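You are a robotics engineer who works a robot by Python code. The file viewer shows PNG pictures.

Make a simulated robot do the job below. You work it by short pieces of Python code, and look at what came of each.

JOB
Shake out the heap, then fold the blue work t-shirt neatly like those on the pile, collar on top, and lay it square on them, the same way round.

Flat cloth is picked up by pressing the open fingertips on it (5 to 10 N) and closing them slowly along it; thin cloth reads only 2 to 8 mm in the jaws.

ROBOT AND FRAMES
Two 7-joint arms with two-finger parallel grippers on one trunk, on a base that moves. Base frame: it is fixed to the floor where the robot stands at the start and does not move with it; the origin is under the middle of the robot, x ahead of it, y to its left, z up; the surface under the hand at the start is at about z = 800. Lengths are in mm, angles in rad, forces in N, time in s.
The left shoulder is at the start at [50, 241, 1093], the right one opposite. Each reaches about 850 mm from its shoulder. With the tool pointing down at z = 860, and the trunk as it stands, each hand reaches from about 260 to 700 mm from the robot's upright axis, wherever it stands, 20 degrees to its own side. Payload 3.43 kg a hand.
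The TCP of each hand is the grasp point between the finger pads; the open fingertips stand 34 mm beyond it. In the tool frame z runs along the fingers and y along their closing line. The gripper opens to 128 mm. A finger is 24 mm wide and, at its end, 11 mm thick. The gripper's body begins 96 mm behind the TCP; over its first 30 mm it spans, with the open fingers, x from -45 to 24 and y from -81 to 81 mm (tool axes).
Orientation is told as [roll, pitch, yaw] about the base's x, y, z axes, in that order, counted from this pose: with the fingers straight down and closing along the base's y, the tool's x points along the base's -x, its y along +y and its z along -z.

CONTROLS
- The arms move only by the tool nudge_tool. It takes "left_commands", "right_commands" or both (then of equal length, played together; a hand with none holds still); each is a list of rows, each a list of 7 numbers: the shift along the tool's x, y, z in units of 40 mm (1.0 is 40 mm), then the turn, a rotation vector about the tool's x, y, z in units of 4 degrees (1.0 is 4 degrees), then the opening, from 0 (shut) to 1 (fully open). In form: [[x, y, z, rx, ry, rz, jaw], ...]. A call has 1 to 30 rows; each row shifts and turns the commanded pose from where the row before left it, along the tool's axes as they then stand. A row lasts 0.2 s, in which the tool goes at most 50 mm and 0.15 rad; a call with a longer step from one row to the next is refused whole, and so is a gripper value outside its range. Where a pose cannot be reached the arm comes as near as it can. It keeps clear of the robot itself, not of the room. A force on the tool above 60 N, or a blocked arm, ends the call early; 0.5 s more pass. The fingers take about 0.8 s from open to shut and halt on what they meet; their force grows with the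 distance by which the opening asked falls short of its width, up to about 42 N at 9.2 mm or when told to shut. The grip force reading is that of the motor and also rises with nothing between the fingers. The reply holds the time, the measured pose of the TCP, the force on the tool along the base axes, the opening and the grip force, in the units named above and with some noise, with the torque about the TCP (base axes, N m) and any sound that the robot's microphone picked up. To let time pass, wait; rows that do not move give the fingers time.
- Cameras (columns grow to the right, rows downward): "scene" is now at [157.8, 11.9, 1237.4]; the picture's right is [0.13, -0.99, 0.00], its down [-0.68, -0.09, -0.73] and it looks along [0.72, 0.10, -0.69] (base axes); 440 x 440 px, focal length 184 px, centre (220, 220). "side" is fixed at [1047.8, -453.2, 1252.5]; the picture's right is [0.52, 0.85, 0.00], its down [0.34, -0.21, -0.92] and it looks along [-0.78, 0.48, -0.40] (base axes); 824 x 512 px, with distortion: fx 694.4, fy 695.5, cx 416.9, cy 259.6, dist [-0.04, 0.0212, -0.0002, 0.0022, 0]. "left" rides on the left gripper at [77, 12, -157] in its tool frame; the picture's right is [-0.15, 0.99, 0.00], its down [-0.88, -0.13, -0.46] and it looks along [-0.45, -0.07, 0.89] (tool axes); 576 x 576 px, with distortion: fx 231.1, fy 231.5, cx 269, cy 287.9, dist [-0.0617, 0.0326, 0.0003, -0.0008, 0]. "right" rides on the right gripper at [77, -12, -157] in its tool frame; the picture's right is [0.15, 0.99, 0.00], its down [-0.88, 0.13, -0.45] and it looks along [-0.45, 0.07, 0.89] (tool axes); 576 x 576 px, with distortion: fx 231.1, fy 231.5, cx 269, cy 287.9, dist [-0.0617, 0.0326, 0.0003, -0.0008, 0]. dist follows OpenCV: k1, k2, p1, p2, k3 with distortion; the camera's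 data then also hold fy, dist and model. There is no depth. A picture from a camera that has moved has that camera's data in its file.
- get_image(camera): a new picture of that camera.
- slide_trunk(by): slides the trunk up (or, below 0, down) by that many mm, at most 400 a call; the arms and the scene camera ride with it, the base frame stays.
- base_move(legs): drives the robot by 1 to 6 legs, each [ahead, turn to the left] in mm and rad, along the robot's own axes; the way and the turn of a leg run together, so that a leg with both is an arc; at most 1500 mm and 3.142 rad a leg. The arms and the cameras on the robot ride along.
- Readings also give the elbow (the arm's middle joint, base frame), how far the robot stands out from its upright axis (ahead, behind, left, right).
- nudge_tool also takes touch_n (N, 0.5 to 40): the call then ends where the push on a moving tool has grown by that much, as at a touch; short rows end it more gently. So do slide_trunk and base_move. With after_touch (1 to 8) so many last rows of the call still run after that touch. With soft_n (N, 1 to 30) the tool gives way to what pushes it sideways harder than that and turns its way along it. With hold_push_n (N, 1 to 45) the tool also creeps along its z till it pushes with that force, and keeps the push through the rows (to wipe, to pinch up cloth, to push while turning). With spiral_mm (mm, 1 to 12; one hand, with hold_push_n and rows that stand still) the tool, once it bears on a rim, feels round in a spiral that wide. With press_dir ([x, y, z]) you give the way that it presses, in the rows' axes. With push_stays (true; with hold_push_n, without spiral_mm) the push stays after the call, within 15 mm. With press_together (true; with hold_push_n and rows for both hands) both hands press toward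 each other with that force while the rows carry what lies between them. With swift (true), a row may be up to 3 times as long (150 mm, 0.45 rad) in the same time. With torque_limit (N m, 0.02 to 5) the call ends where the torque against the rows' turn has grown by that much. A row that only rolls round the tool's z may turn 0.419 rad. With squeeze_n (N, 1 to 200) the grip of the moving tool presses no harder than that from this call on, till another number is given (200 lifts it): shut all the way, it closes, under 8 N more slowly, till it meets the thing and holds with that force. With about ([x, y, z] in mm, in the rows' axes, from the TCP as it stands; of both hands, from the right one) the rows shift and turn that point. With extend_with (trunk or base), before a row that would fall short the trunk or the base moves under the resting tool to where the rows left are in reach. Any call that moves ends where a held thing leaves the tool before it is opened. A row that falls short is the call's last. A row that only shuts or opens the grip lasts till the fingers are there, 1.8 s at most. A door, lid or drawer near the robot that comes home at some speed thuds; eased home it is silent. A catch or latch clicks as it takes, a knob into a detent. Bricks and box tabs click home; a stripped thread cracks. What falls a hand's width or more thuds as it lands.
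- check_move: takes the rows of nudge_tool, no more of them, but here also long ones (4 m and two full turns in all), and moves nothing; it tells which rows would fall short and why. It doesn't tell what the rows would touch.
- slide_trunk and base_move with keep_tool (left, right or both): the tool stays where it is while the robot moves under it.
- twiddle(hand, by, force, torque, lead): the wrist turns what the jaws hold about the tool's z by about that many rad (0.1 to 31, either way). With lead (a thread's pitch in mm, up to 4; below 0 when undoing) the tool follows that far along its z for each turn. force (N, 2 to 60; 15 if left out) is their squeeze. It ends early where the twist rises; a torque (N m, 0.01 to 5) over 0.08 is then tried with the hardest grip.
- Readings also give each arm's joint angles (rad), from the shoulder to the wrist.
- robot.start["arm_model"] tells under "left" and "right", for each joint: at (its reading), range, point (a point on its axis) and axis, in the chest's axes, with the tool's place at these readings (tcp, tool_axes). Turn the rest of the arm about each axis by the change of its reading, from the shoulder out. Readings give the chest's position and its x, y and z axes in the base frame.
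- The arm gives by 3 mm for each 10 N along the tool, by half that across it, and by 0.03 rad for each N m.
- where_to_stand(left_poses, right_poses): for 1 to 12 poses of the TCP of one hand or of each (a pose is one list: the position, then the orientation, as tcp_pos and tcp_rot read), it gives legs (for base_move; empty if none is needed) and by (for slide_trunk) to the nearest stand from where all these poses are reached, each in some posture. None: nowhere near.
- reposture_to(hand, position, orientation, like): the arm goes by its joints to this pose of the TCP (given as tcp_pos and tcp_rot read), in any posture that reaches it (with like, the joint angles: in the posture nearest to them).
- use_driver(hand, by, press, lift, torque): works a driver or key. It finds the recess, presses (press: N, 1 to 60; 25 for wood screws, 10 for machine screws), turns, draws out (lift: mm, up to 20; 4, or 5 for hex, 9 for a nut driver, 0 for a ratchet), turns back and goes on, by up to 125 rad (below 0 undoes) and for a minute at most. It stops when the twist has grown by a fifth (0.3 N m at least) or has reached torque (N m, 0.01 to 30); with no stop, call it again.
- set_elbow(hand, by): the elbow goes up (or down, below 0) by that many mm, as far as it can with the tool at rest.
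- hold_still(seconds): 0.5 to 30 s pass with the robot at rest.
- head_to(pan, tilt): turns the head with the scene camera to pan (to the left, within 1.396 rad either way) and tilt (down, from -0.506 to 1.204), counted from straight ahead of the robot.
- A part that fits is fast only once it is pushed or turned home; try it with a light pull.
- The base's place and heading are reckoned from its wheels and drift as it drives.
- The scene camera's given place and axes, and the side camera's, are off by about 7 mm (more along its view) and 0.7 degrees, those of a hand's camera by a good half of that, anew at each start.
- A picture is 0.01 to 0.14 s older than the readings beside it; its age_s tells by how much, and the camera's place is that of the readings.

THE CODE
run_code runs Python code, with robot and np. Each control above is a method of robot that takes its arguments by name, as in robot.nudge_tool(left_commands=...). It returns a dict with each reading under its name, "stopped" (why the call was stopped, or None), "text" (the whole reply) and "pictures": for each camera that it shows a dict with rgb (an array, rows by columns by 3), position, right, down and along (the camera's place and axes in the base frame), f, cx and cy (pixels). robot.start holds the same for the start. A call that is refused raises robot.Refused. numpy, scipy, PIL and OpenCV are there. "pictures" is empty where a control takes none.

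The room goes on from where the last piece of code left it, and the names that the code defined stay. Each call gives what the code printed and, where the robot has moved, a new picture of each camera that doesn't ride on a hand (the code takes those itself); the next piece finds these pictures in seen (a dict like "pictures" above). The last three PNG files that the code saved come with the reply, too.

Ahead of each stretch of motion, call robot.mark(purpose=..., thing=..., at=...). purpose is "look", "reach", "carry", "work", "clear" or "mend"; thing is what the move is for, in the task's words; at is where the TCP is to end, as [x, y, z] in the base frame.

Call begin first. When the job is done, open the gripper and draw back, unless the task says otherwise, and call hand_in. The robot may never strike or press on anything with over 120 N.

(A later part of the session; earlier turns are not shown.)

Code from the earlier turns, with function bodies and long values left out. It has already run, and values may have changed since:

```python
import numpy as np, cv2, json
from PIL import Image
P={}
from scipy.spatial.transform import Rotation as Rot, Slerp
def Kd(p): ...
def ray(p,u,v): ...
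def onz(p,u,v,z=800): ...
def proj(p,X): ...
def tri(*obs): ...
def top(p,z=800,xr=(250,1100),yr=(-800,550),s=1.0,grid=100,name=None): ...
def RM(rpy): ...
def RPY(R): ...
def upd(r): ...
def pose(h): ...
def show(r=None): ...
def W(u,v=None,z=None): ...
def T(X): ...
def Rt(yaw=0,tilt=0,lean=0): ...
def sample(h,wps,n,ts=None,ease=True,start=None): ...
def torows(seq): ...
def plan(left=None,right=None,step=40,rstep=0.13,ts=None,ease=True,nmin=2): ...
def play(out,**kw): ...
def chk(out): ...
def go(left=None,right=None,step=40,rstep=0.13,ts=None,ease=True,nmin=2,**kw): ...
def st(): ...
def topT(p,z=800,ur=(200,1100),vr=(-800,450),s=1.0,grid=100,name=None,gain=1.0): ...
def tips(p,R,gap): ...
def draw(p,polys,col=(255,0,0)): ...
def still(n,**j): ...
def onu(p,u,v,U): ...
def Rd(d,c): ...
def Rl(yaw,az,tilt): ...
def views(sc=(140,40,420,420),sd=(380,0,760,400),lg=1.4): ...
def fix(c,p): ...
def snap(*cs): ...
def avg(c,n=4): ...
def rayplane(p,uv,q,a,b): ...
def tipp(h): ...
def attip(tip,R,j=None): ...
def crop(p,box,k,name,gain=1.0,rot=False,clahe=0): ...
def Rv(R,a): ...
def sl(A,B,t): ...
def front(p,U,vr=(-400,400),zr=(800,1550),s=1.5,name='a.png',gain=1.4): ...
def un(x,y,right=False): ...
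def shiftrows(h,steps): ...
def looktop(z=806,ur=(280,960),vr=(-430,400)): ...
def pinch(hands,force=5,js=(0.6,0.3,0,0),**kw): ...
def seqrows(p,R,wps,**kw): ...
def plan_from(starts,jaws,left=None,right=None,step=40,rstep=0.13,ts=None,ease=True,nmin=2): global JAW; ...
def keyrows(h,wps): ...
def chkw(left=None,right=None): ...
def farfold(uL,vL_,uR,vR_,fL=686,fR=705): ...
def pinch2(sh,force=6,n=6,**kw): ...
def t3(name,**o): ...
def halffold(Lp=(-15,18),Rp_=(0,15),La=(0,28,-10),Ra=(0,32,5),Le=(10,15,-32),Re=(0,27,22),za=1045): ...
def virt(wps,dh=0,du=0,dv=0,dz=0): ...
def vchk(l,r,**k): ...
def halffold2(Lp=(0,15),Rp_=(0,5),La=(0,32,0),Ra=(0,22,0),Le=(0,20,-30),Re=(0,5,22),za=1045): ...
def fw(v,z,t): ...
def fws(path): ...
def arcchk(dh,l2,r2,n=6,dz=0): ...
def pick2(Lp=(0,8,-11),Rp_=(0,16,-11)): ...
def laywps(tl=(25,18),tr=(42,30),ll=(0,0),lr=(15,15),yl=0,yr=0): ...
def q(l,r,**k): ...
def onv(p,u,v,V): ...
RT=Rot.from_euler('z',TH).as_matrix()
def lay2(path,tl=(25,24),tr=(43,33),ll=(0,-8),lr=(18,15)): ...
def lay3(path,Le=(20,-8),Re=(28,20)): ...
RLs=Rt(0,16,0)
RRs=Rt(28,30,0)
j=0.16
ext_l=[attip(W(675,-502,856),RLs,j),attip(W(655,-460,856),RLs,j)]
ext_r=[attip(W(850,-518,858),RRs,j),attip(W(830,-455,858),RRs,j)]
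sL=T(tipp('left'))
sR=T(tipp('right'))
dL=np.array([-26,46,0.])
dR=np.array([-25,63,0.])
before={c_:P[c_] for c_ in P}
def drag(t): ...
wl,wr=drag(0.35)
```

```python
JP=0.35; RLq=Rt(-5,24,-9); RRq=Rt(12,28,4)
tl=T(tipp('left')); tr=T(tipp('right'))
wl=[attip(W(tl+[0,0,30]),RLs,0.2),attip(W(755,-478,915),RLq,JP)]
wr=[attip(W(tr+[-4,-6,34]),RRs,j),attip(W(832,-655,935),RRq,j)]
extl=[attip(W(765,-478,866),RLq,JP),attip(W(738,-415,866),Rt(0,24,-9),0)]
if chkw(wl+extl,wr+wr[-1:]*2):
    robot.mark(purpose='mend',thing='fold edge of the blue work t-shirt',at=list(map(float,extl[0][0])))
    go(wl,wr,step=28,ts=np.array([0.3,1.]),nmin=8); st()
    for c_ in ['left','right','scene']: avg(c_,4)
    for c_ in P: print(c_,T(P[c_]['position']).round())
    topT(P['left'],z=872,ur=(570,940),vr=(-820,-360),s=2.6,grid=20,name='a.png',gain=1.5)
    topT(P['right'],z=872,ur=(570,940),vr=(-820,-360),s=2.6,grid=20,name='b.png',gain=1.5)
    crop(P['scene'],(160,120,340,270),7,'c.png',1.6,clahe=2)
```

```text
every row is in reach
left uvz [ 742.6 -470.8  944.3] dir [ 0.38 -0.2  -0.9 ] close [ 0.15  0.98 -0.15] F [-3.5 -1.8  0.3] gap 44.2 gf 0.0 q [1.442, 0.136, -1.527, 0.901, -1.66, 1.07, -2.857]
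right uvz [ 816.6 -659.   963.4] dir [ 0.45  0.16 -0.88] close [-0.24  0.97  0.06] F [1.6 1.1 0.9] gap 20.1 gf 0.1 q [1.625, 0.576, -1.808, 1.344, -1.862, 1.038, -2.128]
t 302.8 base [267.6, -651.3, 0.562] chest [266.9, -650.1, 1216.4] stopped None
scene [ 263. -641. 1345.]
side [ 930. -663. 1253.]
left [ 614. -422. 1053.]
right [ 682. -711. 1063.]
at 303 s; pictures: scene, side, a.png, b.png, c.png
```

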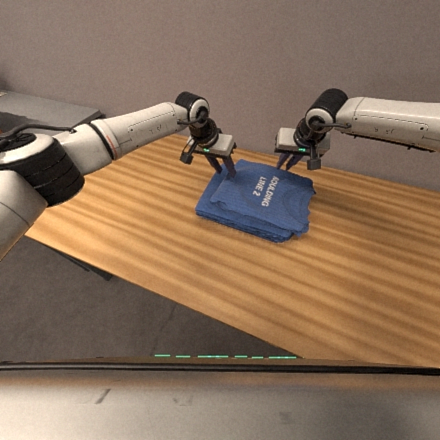

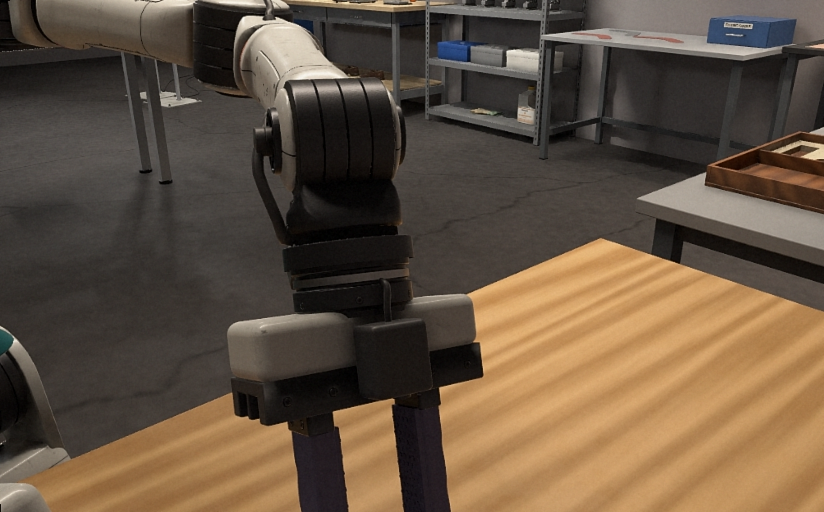

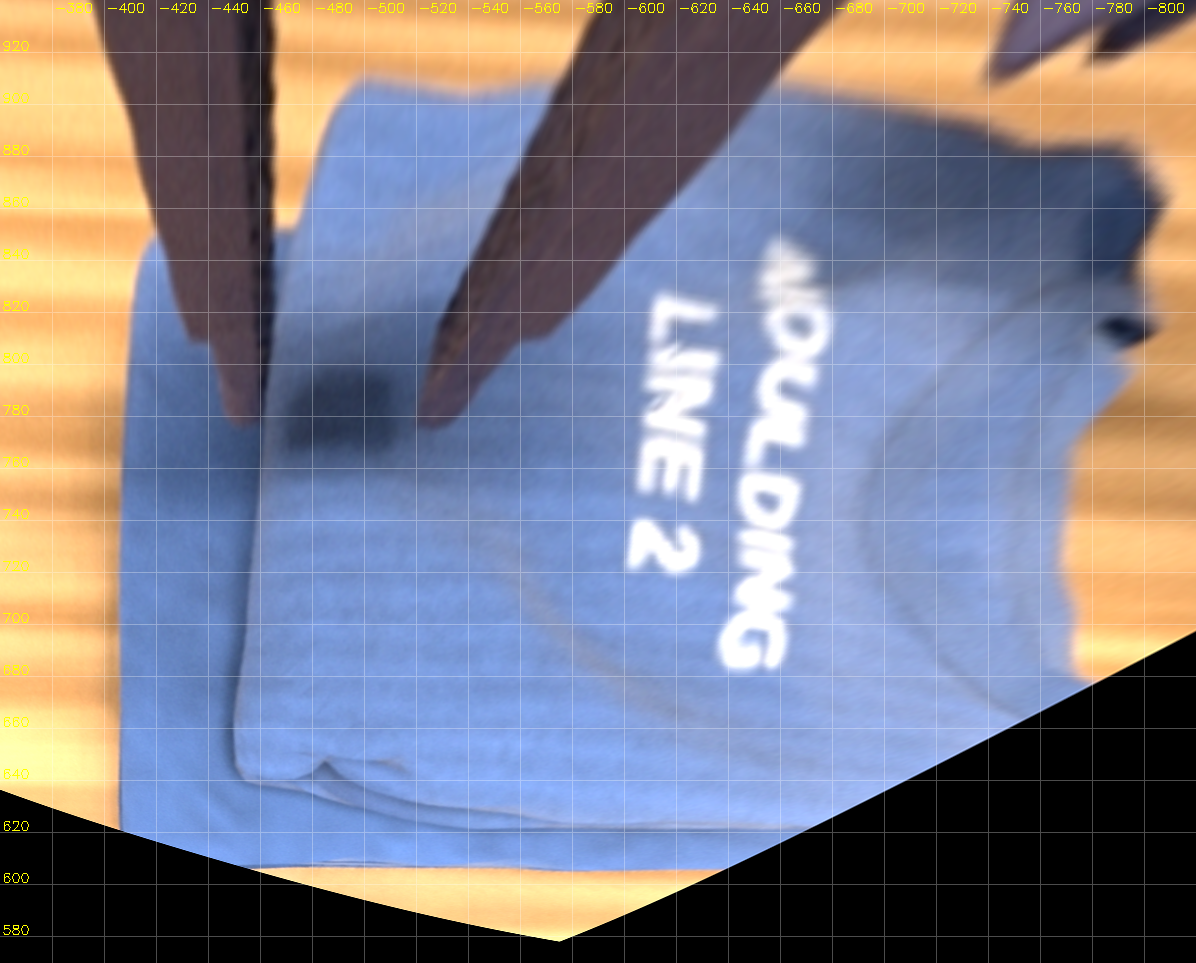

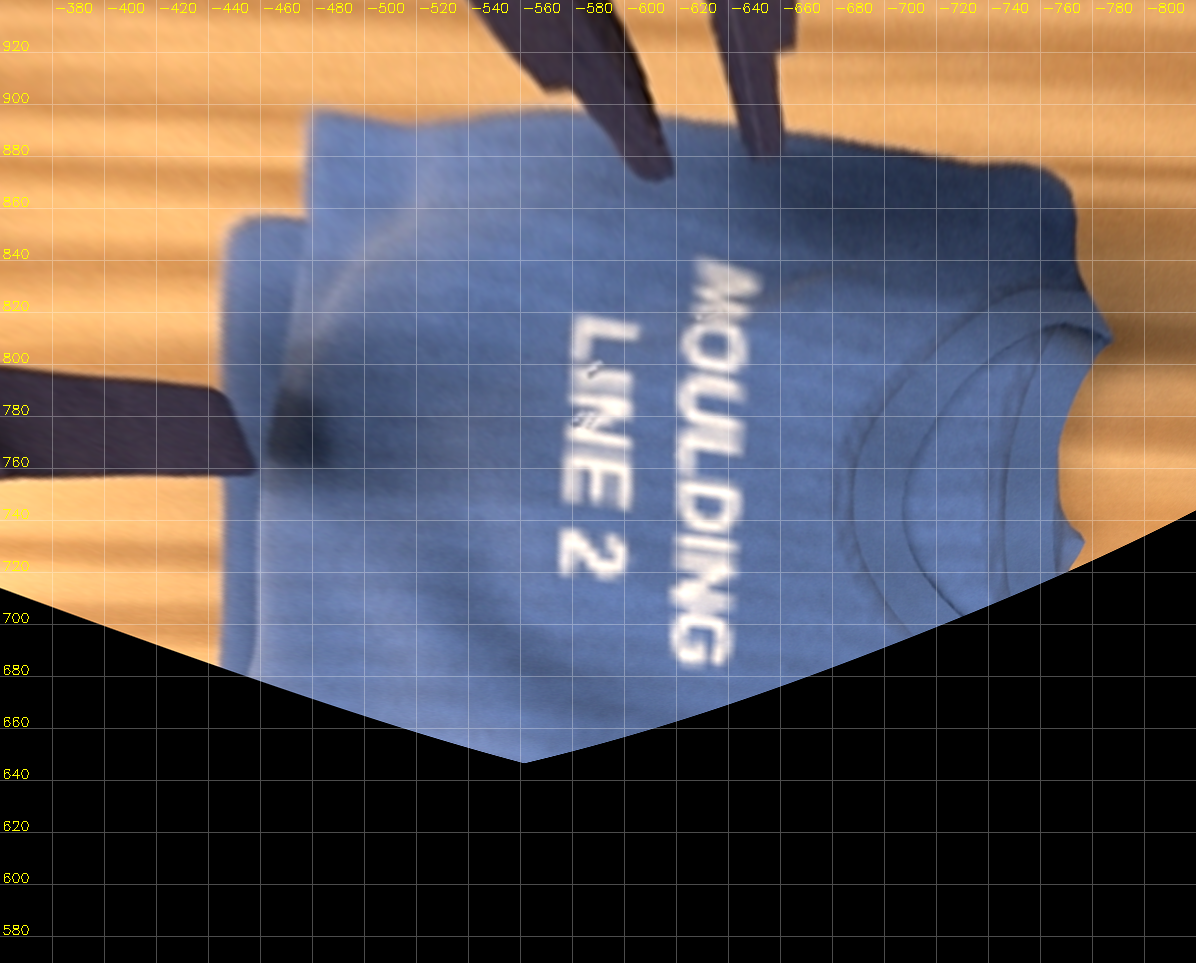

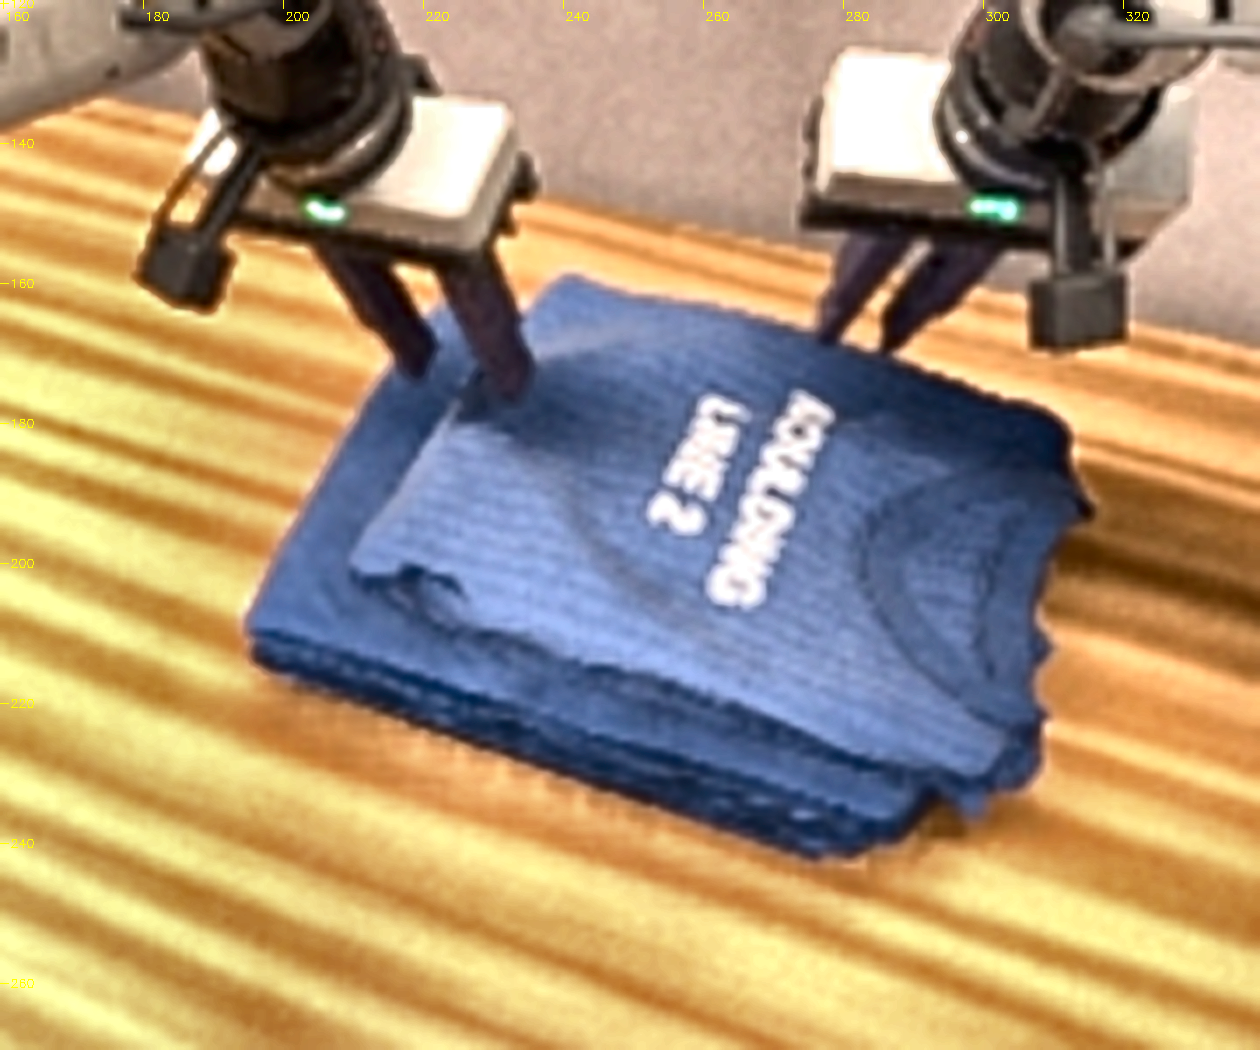

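```python
for RLq in (Rt(2,24,-16),Rt(5,24,-16),Rt(4,24,-13)):
    extl=[attip(W(765,-474,890),RLq,JP),attip(W(765,-474,858),RLq,JP),attip(W(765,-490,866),RLq,0),attip(W(740,-412,868),Rot.from_euler('z',6,degrees=True).as_matrix()@RLq,0)]
    if chkw(extl): break
print(RT.T@RLq)
go([attip(W(765,-474,890),RLq,JP)],None,step=12,nmin=4)
go([attip(W(765,-474,858),RLq,JP)],None,step=4,ease=False,touch_n=5); st(); print(T(tipp('left')))
p,R=pose('left')
for a in tips(p,R,44): print(np.array([T(x) for x in a]).round())
for c_ in ['left','right','scene']: avg(c_,3)
crop(P['left'],(160,120,420,340),4.5,'a.png',1.6,clahe=2)
crop(P['right'],(380,100,576,340),5,'b.png',1.8,clahe=2)
```

```text
every row is in reach
[[-0.91298895  0.07849597  0.40036179]
 [-0.03188228  0.96458877 -0.26182443]
 [-0.40673664 -0.25180725 -0.87815626]]
STOPPED stopped in row 8 (left hand): the force on the tool changed by as much as was asked; the commanded pose now lies on the row's line, as far along as the tool got
left uvz [ 751.1 -464.8  900.6] dir [ 0.4  -0.26 -0.88] close [ 0.08  0.97 -0.25] F [-1.5 -1.8  0.6] gap 44.2 gf 0.3 q [1.346, 0.115, -1.491, 0.778, -1.62, 0.972, -2.901]
right uvz [ 816.4 -658.9  963.6] dir [ 0.44  0.16 -0.88] close [-0.24  0.97  0.06] F [ 0.8  0.8 -0.2] gap 20.1 gf 0.1 q [1.625, 0.574, -1.808, 1.342, -1.862, 1.038, -2.129]
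t 306.1 base [267.6, -651.3, 0.562] chest [266.7, -650.2, 1216.3] stopped stopped in row 8 (left hand): the force on the tool changed by as much as was asked; the commanded pose now lies on the row's line, as far along as the tool got
[ 764.68799493 -473.62075077  870.69853511]
[[ 774. -494.  881.]
 [ 752. -495.  871.]
 [ 751. -506.  874.]
 [ 773. -505.  884.]]
[[ 777. -452.  870.]
 [ 755. -453.  860.]
 [ 756. -442.  858.]
 [ 778. -441.  867.]]
at 306 s; pictures: scene, side, a.png, b.png
```

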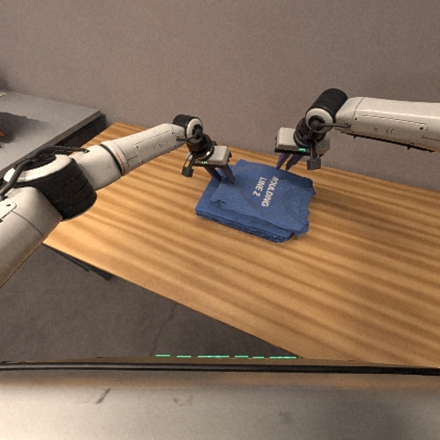

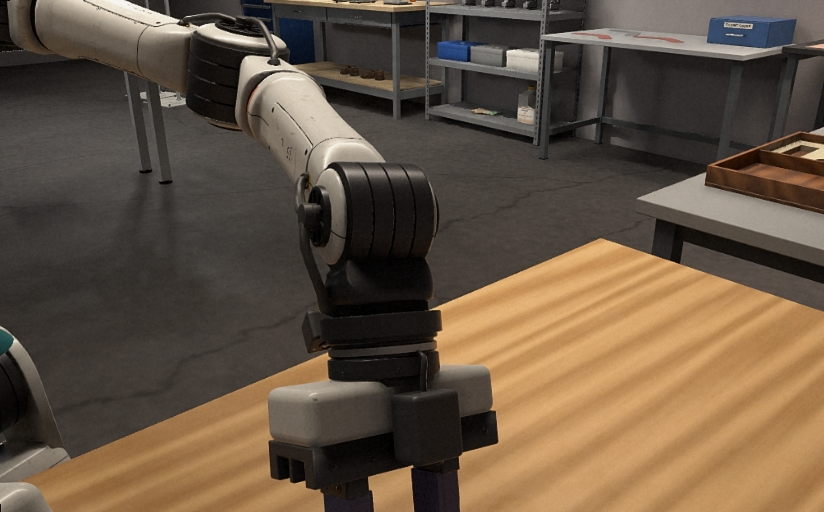

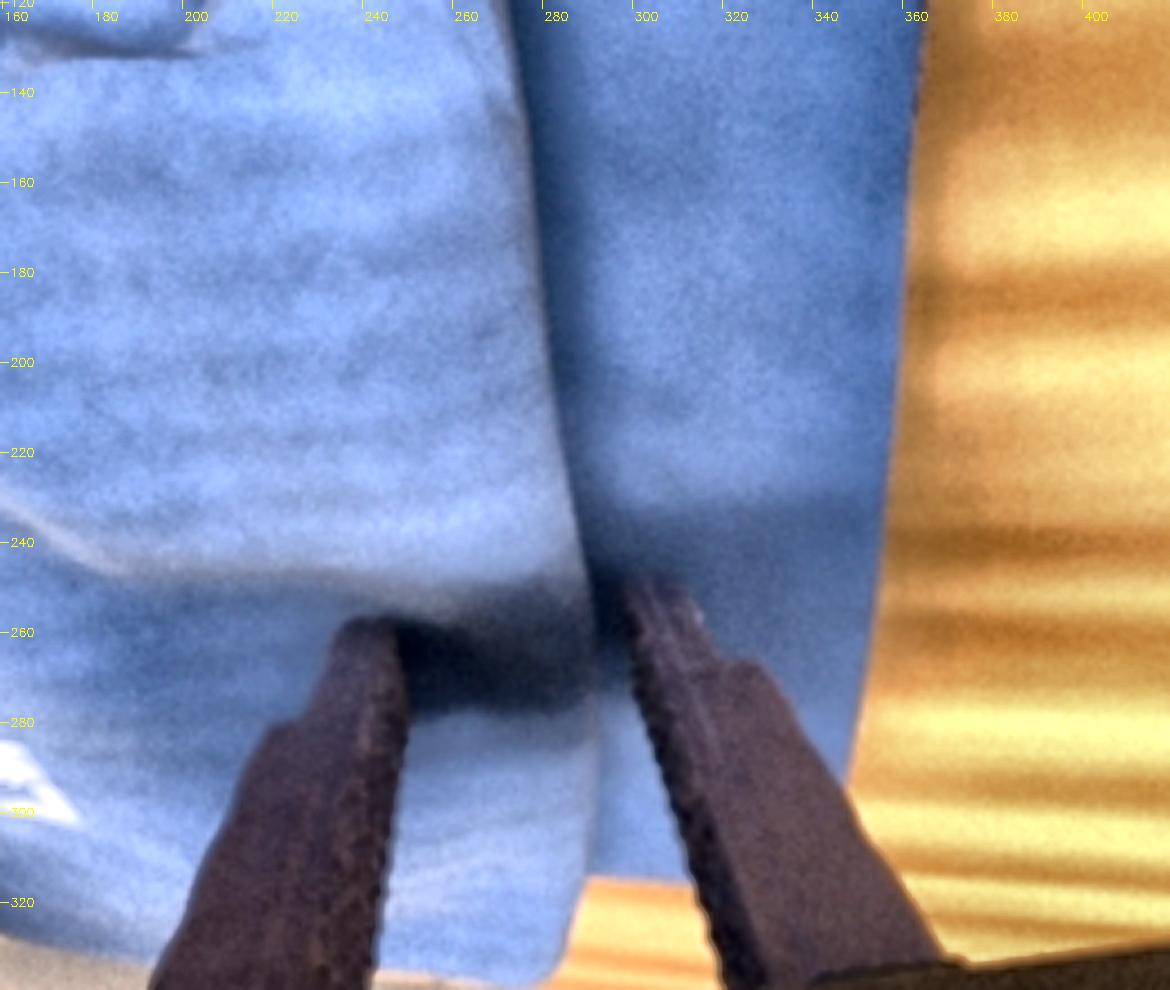

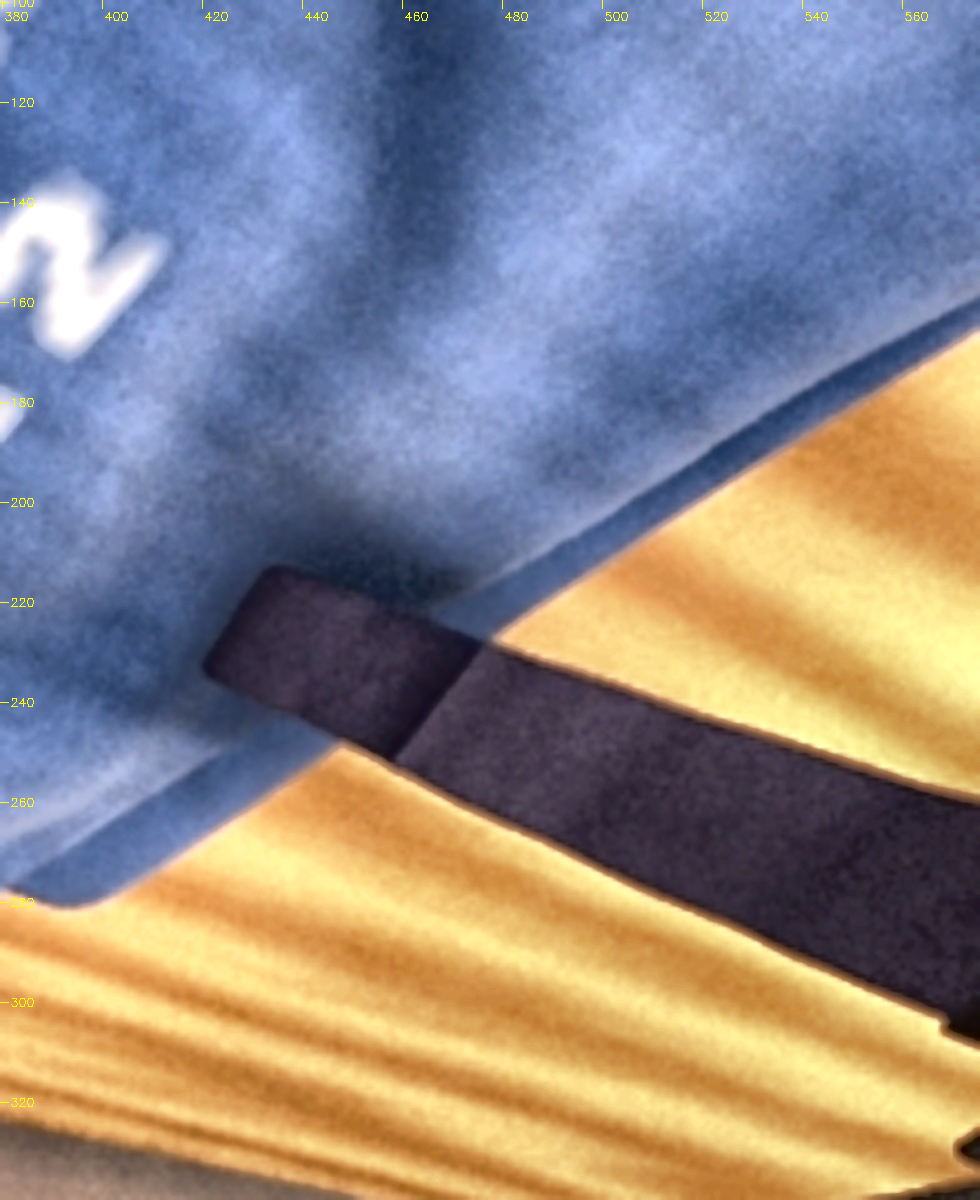

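```python
p,R=pose('left'); n=7; dv=list(map(float,R.T@W(-1,-16,0)/40/n))
rows=[[0,0,0,0,0,0,JP]]*2+[dv+[0,0,0,JP*(1-(i+1)/n)] for i in range(n)]+[[0,0,0,0,0,0,0]]*2
play({'left':rows},hold_push_n=4); st(); print(T(tipp('left')))
for c_ in ['left','right','scene']: avg(c_,3)
crop(P['left'],(160,120,420,340),4.5,'a.png',1.6,clahe=2)
topT(P['right'],z=878,ur=(570,940),vr=(-820,-360),s=2.6,grid=20,name='b.png',gain=1.5)
crop(P['scene'],(160,120,340,270),7,'c.png',1.6,clahe=2)
```

```text
left uvz [ 752.7 -481.3  900.7] dir [ 0.41 -0.26 -0.87] close [ 0.08  0.96 -0.25] F [0.9 1.3 4.1] gap 3.6 gf 33.0 q [1.344, 0.099, -1.501, 0.798, -1.639, 0.949, -2.861]
right uvz [ 816.4 -659.   963.6] dir [ 0.45  0.16 -0.88] close [-0.24  0.97  0.06] F [ 0.9  0.4 -1.2] gap 20.1 gf 0.1 q [1.625, 0.574, -1.808, 1.342, -1.862, 1.038, -2.129]
t 308.8 base [267.6, -651.3, 0.562] chest [266.7, -650.3, 1216.4] stopped None
[ 766.67420993 -490.23332037  871.0209279 ]
at 309 s; pictures: scene, side, a.png, b.png, c.png
```

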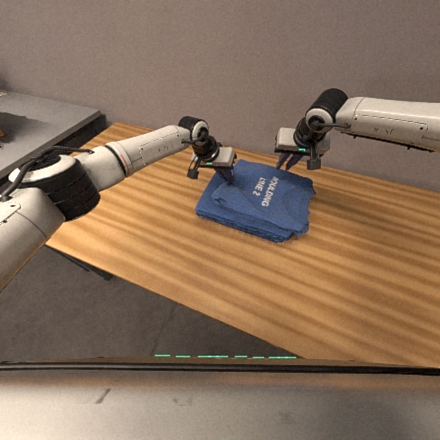

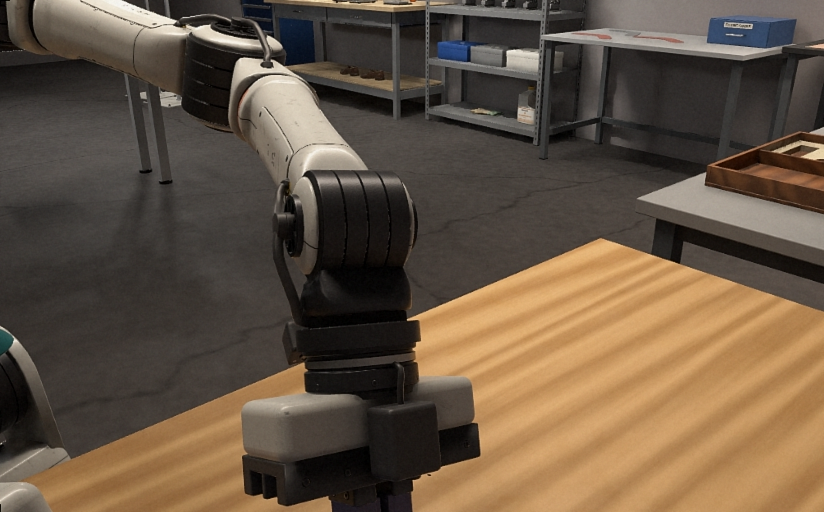

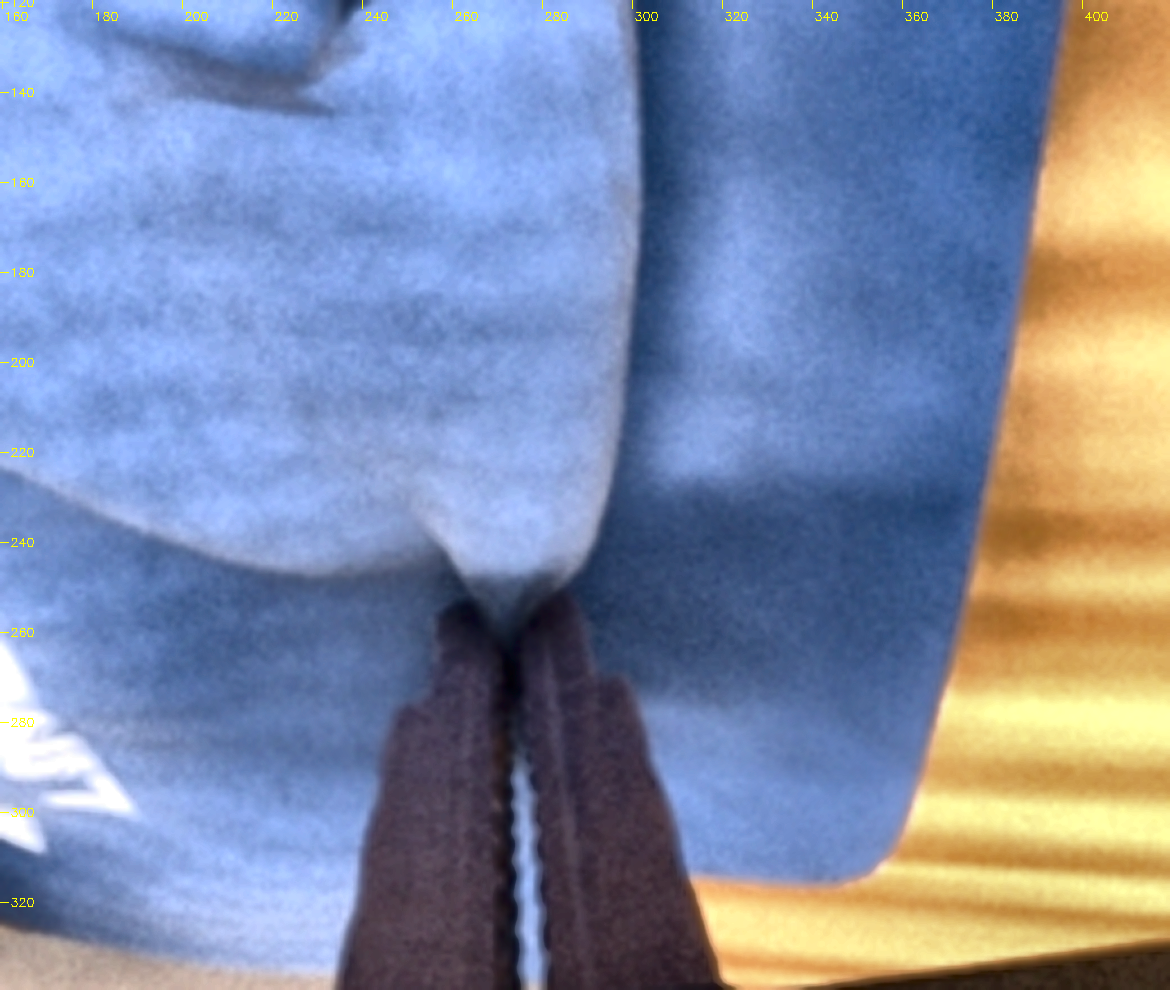

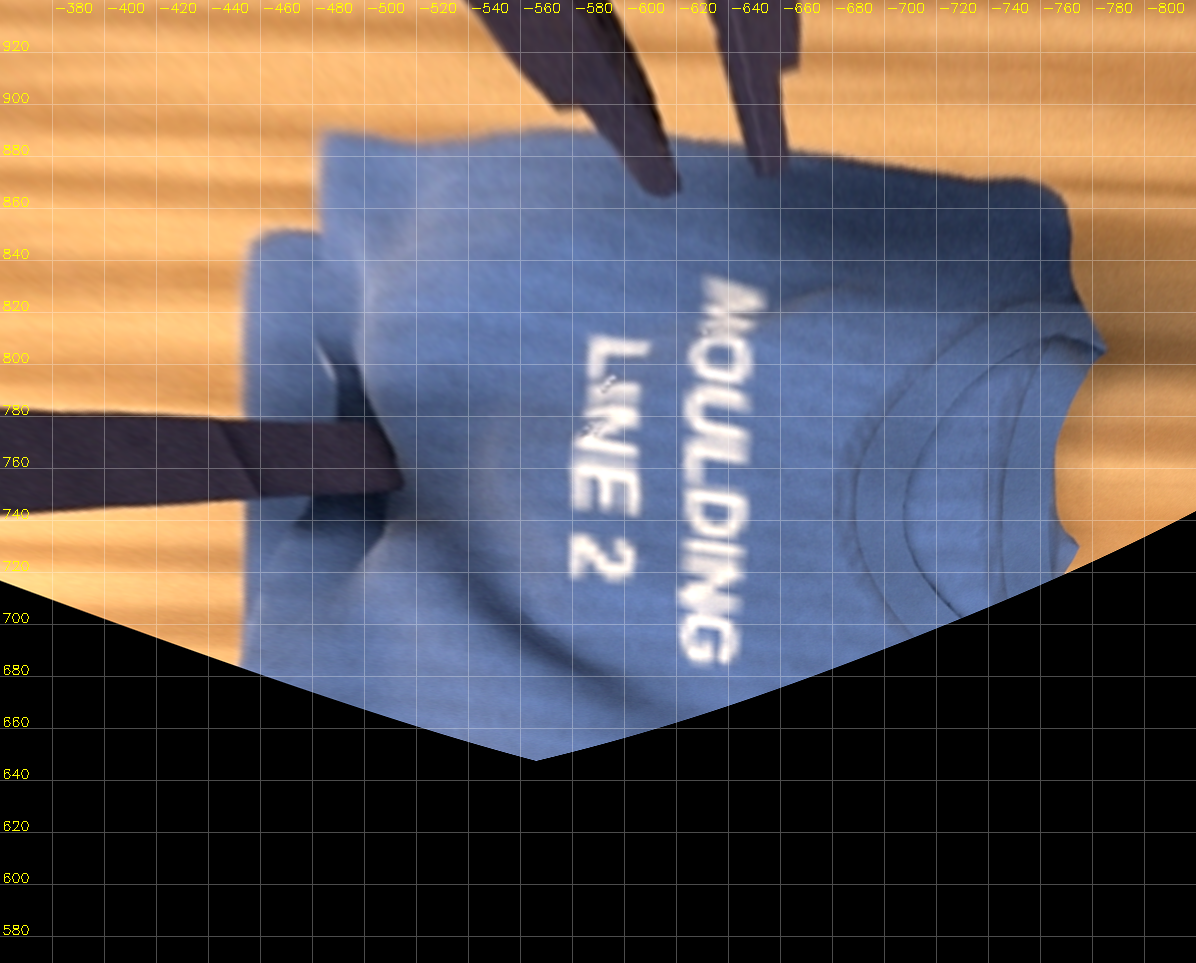

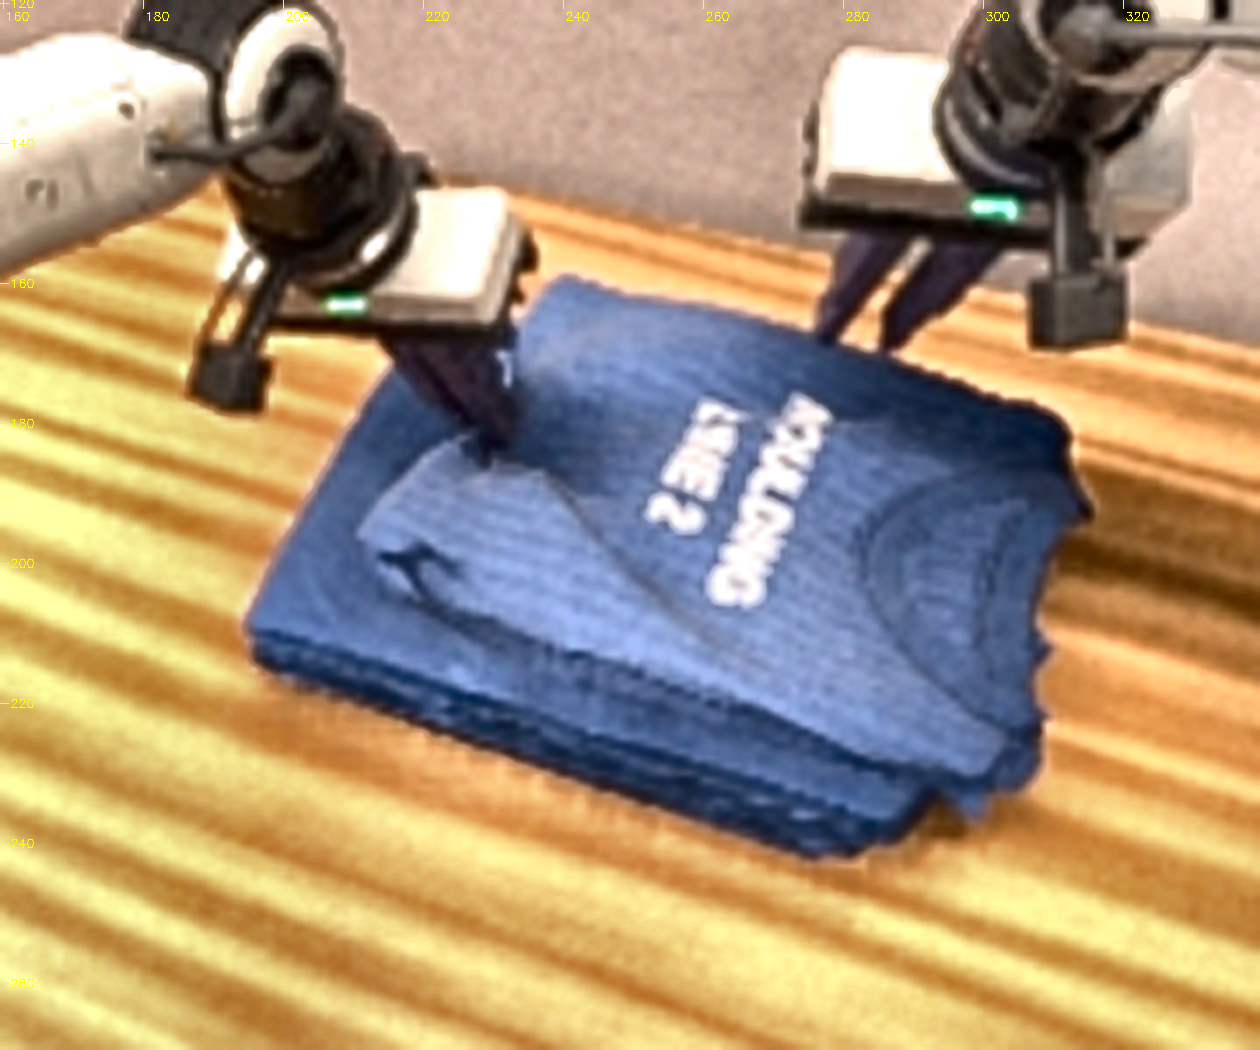

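```python
def yawed(R,a): return Rot.from_euler('z',a,degrees=True).as_matrix()@R
wl=[attip(W(765,-484,878),RLq,0),attip(W(752,-448,878),yawed(RLq,3),0)]
if chkw(wl):
    robot.mark(purpose='mend',thing='draw the folded blue work t-shirt square on the pile',at=list(map(float,attip(W(741,-412,876),RLq)[0])))
    go(wl,None,step=9,nmin=7); st()
    for c_ in ['left','right','scene']: avg(c_,3)
    topT(P['left'],z=872,ur=(570,940),vr=(-820,-360),s=2.6,grid=20,name='a.png',gain=1.5)
    topT(P['right'],z=878,ur=(570,940),vr=(-820,-360),s=2.6,grid=20,name='b.png',gain=1.5)
    crop(P['scene'],(160,120,340,270),7,'c.png',1.6,clahe=2)
```

```text
every row is in reach
left uvz [ 737.2 -440.3  905.6] dir [ 0.41 -0.24 -0.88] close [ 0.03  0.97 -0.25] F [-0.7 -3.2  0.6] gap 3.6 gf 33.6 q [1.353, 0.222, -1.504, 0.915, -1.642, 0.972, -2.81]
right uvz [ 816.6 -659.1  963.5] dir [ 0.44  0.16 -0.88] close [-0.24  0.97  0.06] F [ 0.8  0.3 -1.1] gap 20.1 gf 0.0 q [1.625, 0.574, -1.808, 1.342, -1.862, 1.038, -2.129]
t 311.0 base [267.6, -651.3, 0.562] chest [266.9, -650.3, 1216.4] stopped None
at 312 s; pictures: scene, side, a.png, b.png, c.png
```

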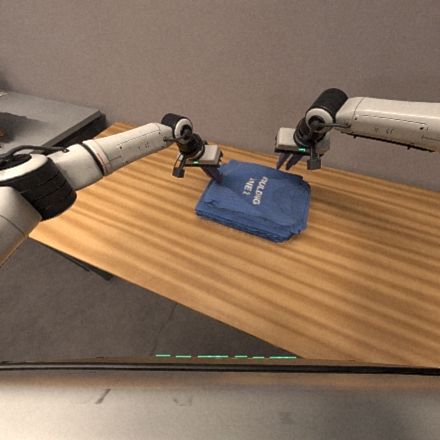

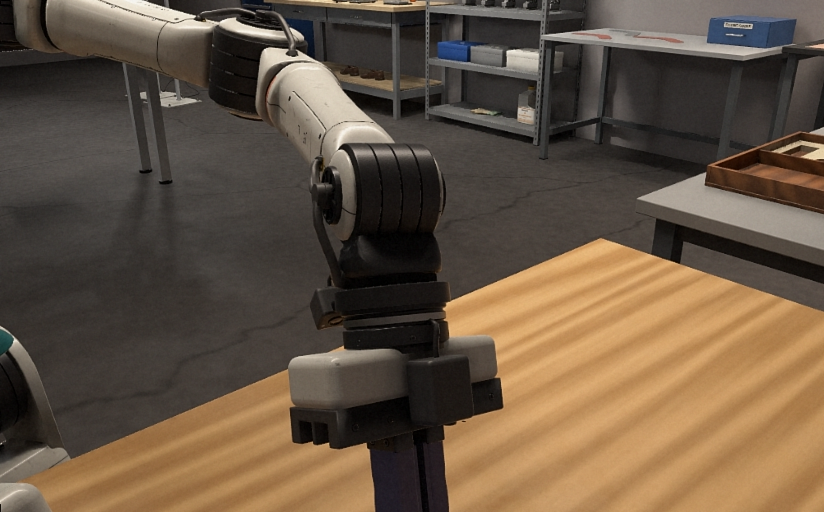

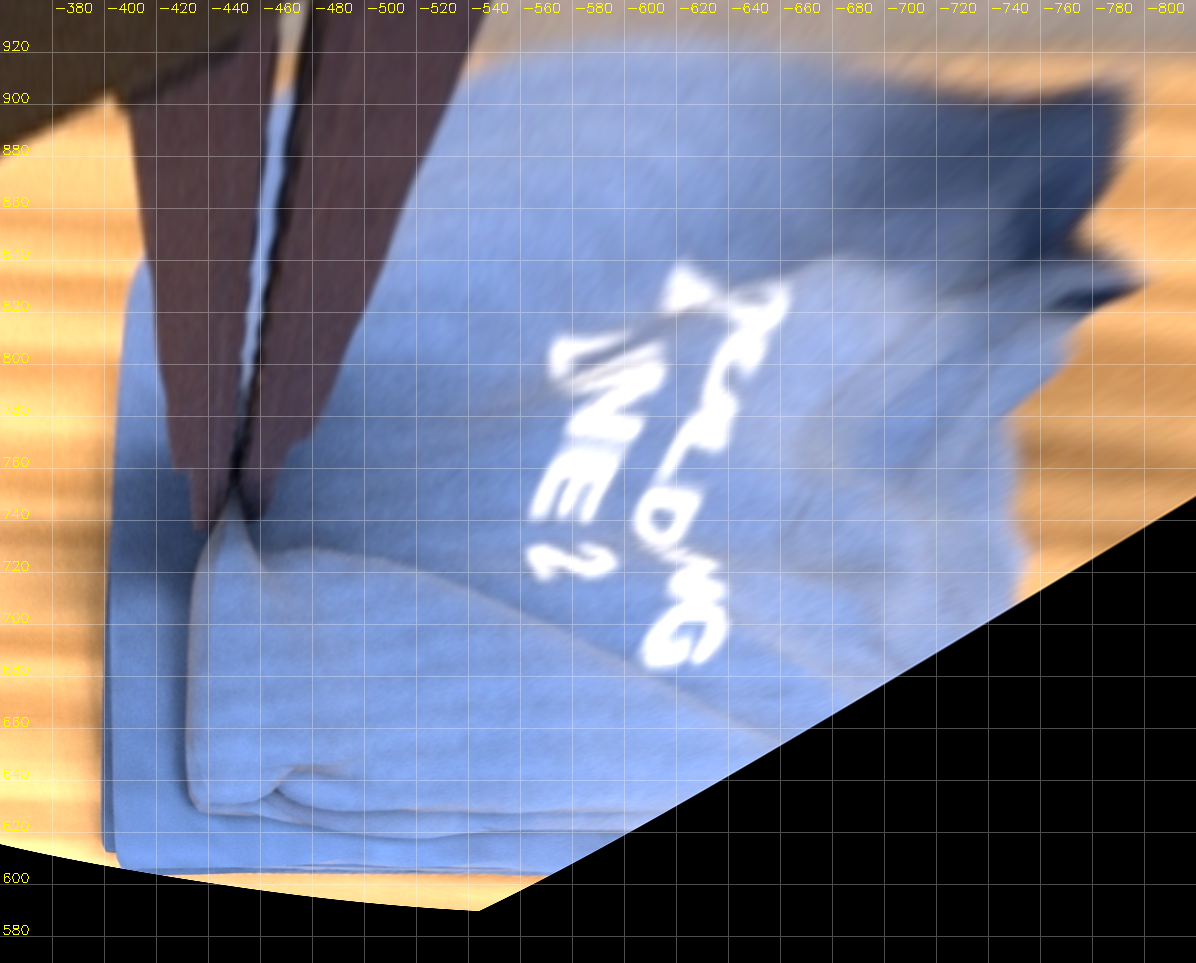

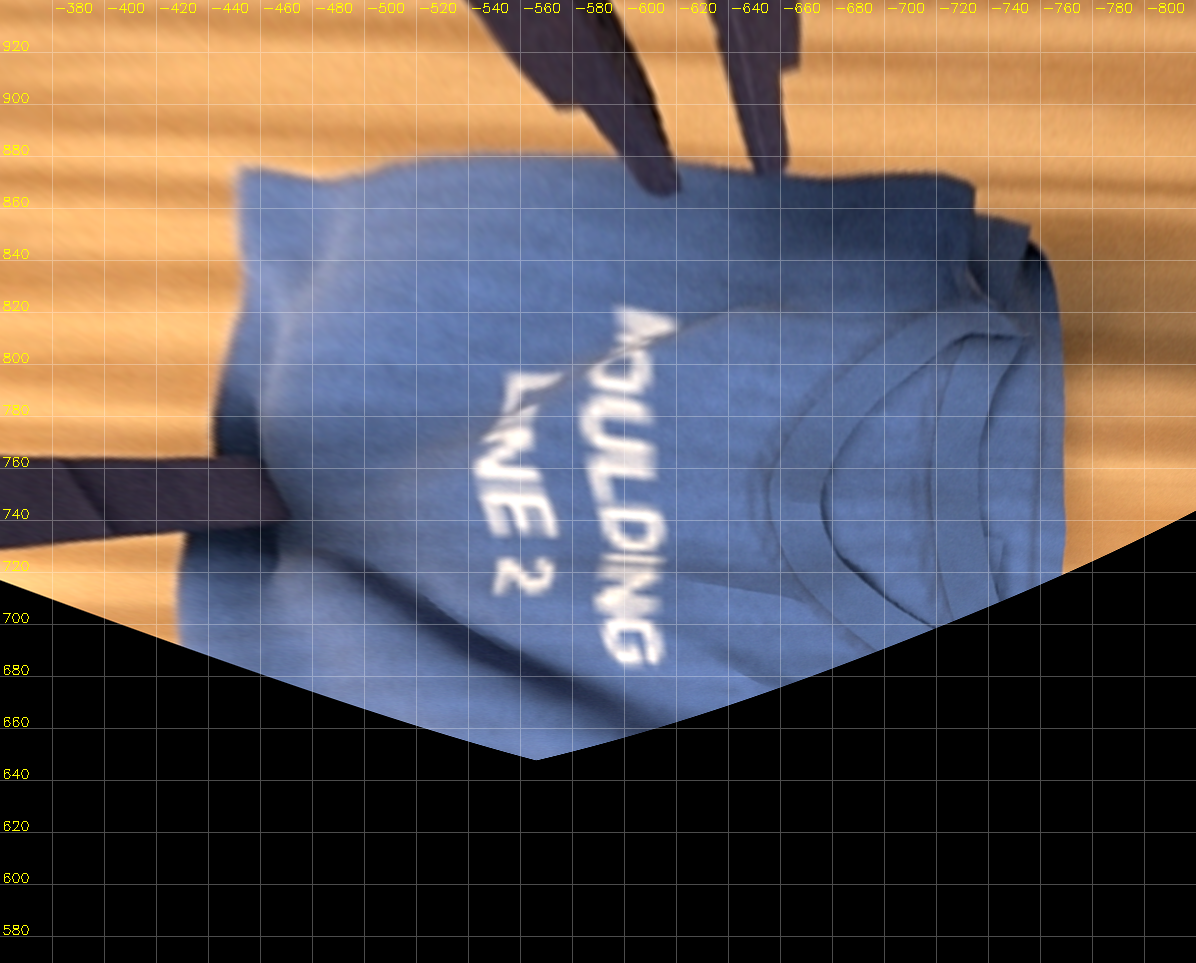

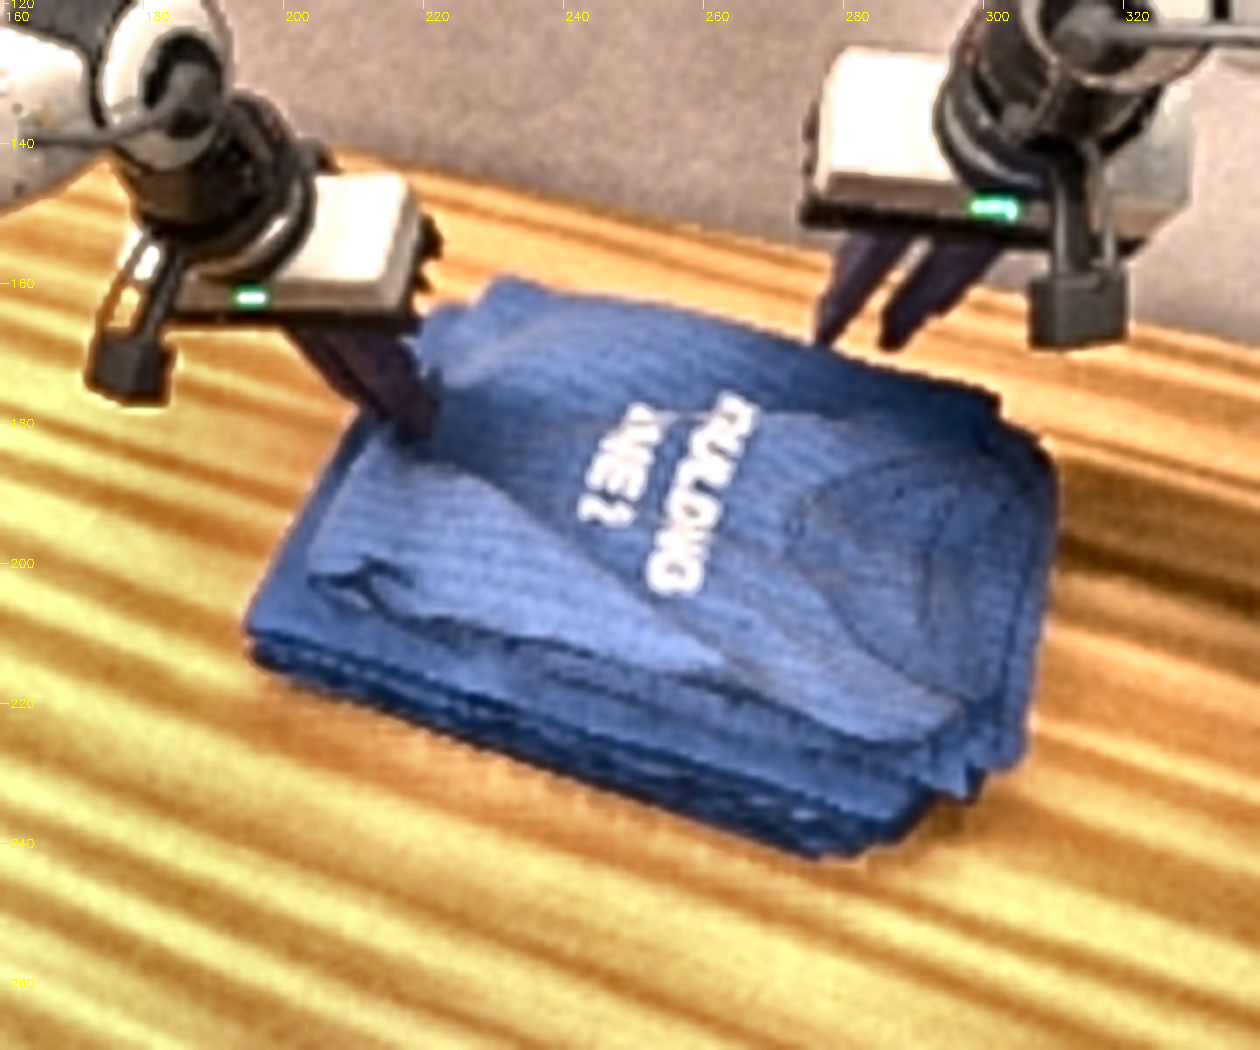

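```python
prev={c_:P[c_] for c_ in P}
wl=[attip(W(748,-423,876),yawed(RLq,4),0)]
if chkw(wl):
    go(wl,None,step=8,nmin=5); st()
    for c_ in ['left','right','scene']: avg(c_,3)
    topT(P['left'],z=872,ur=(570,940),vr=(-820,-360),s=2.6,grid=20,name='a.png',gain=1.5)
    topT(P['right'],z=878,ur=(570,940),vr=(-820,-360),s=2.6,grid=20,name='b.png',gain=1.5)
    crop(P['scene'],(160,120,340,270),7,'c.png',1.6,clahe=2)
```

```text
every row is in reach
left uvz [ 733.4 -414.9  906. ] dir [ 0.42 -0.23 -0.88] close [ 0.01  0.97 -0.25] F [ 0.6 -3.2  0.4] gap 3.6 gf 32.7 q [1.351, 0.272, -1.499, 0.935, -1.639, 0.97, -2.815]
right uvz [ 816.5 -658.9  963.6] dir [ 0.44  0.16 -0.88] close [-0.24  0.97  0.06] F [ 0.8  0.4 -1.3] gap 20.1 gf 0.0 q [1.625, 0.574, -1.808, 1.342, -1.862, 1.038, -2.129]
t 312.9 base [267.6, -651.3, 0.562] chest [266.8, -650.2, 1216.4] stopped None
at 313 s; pictures: scene, side, a.png, b.png, c.png
```

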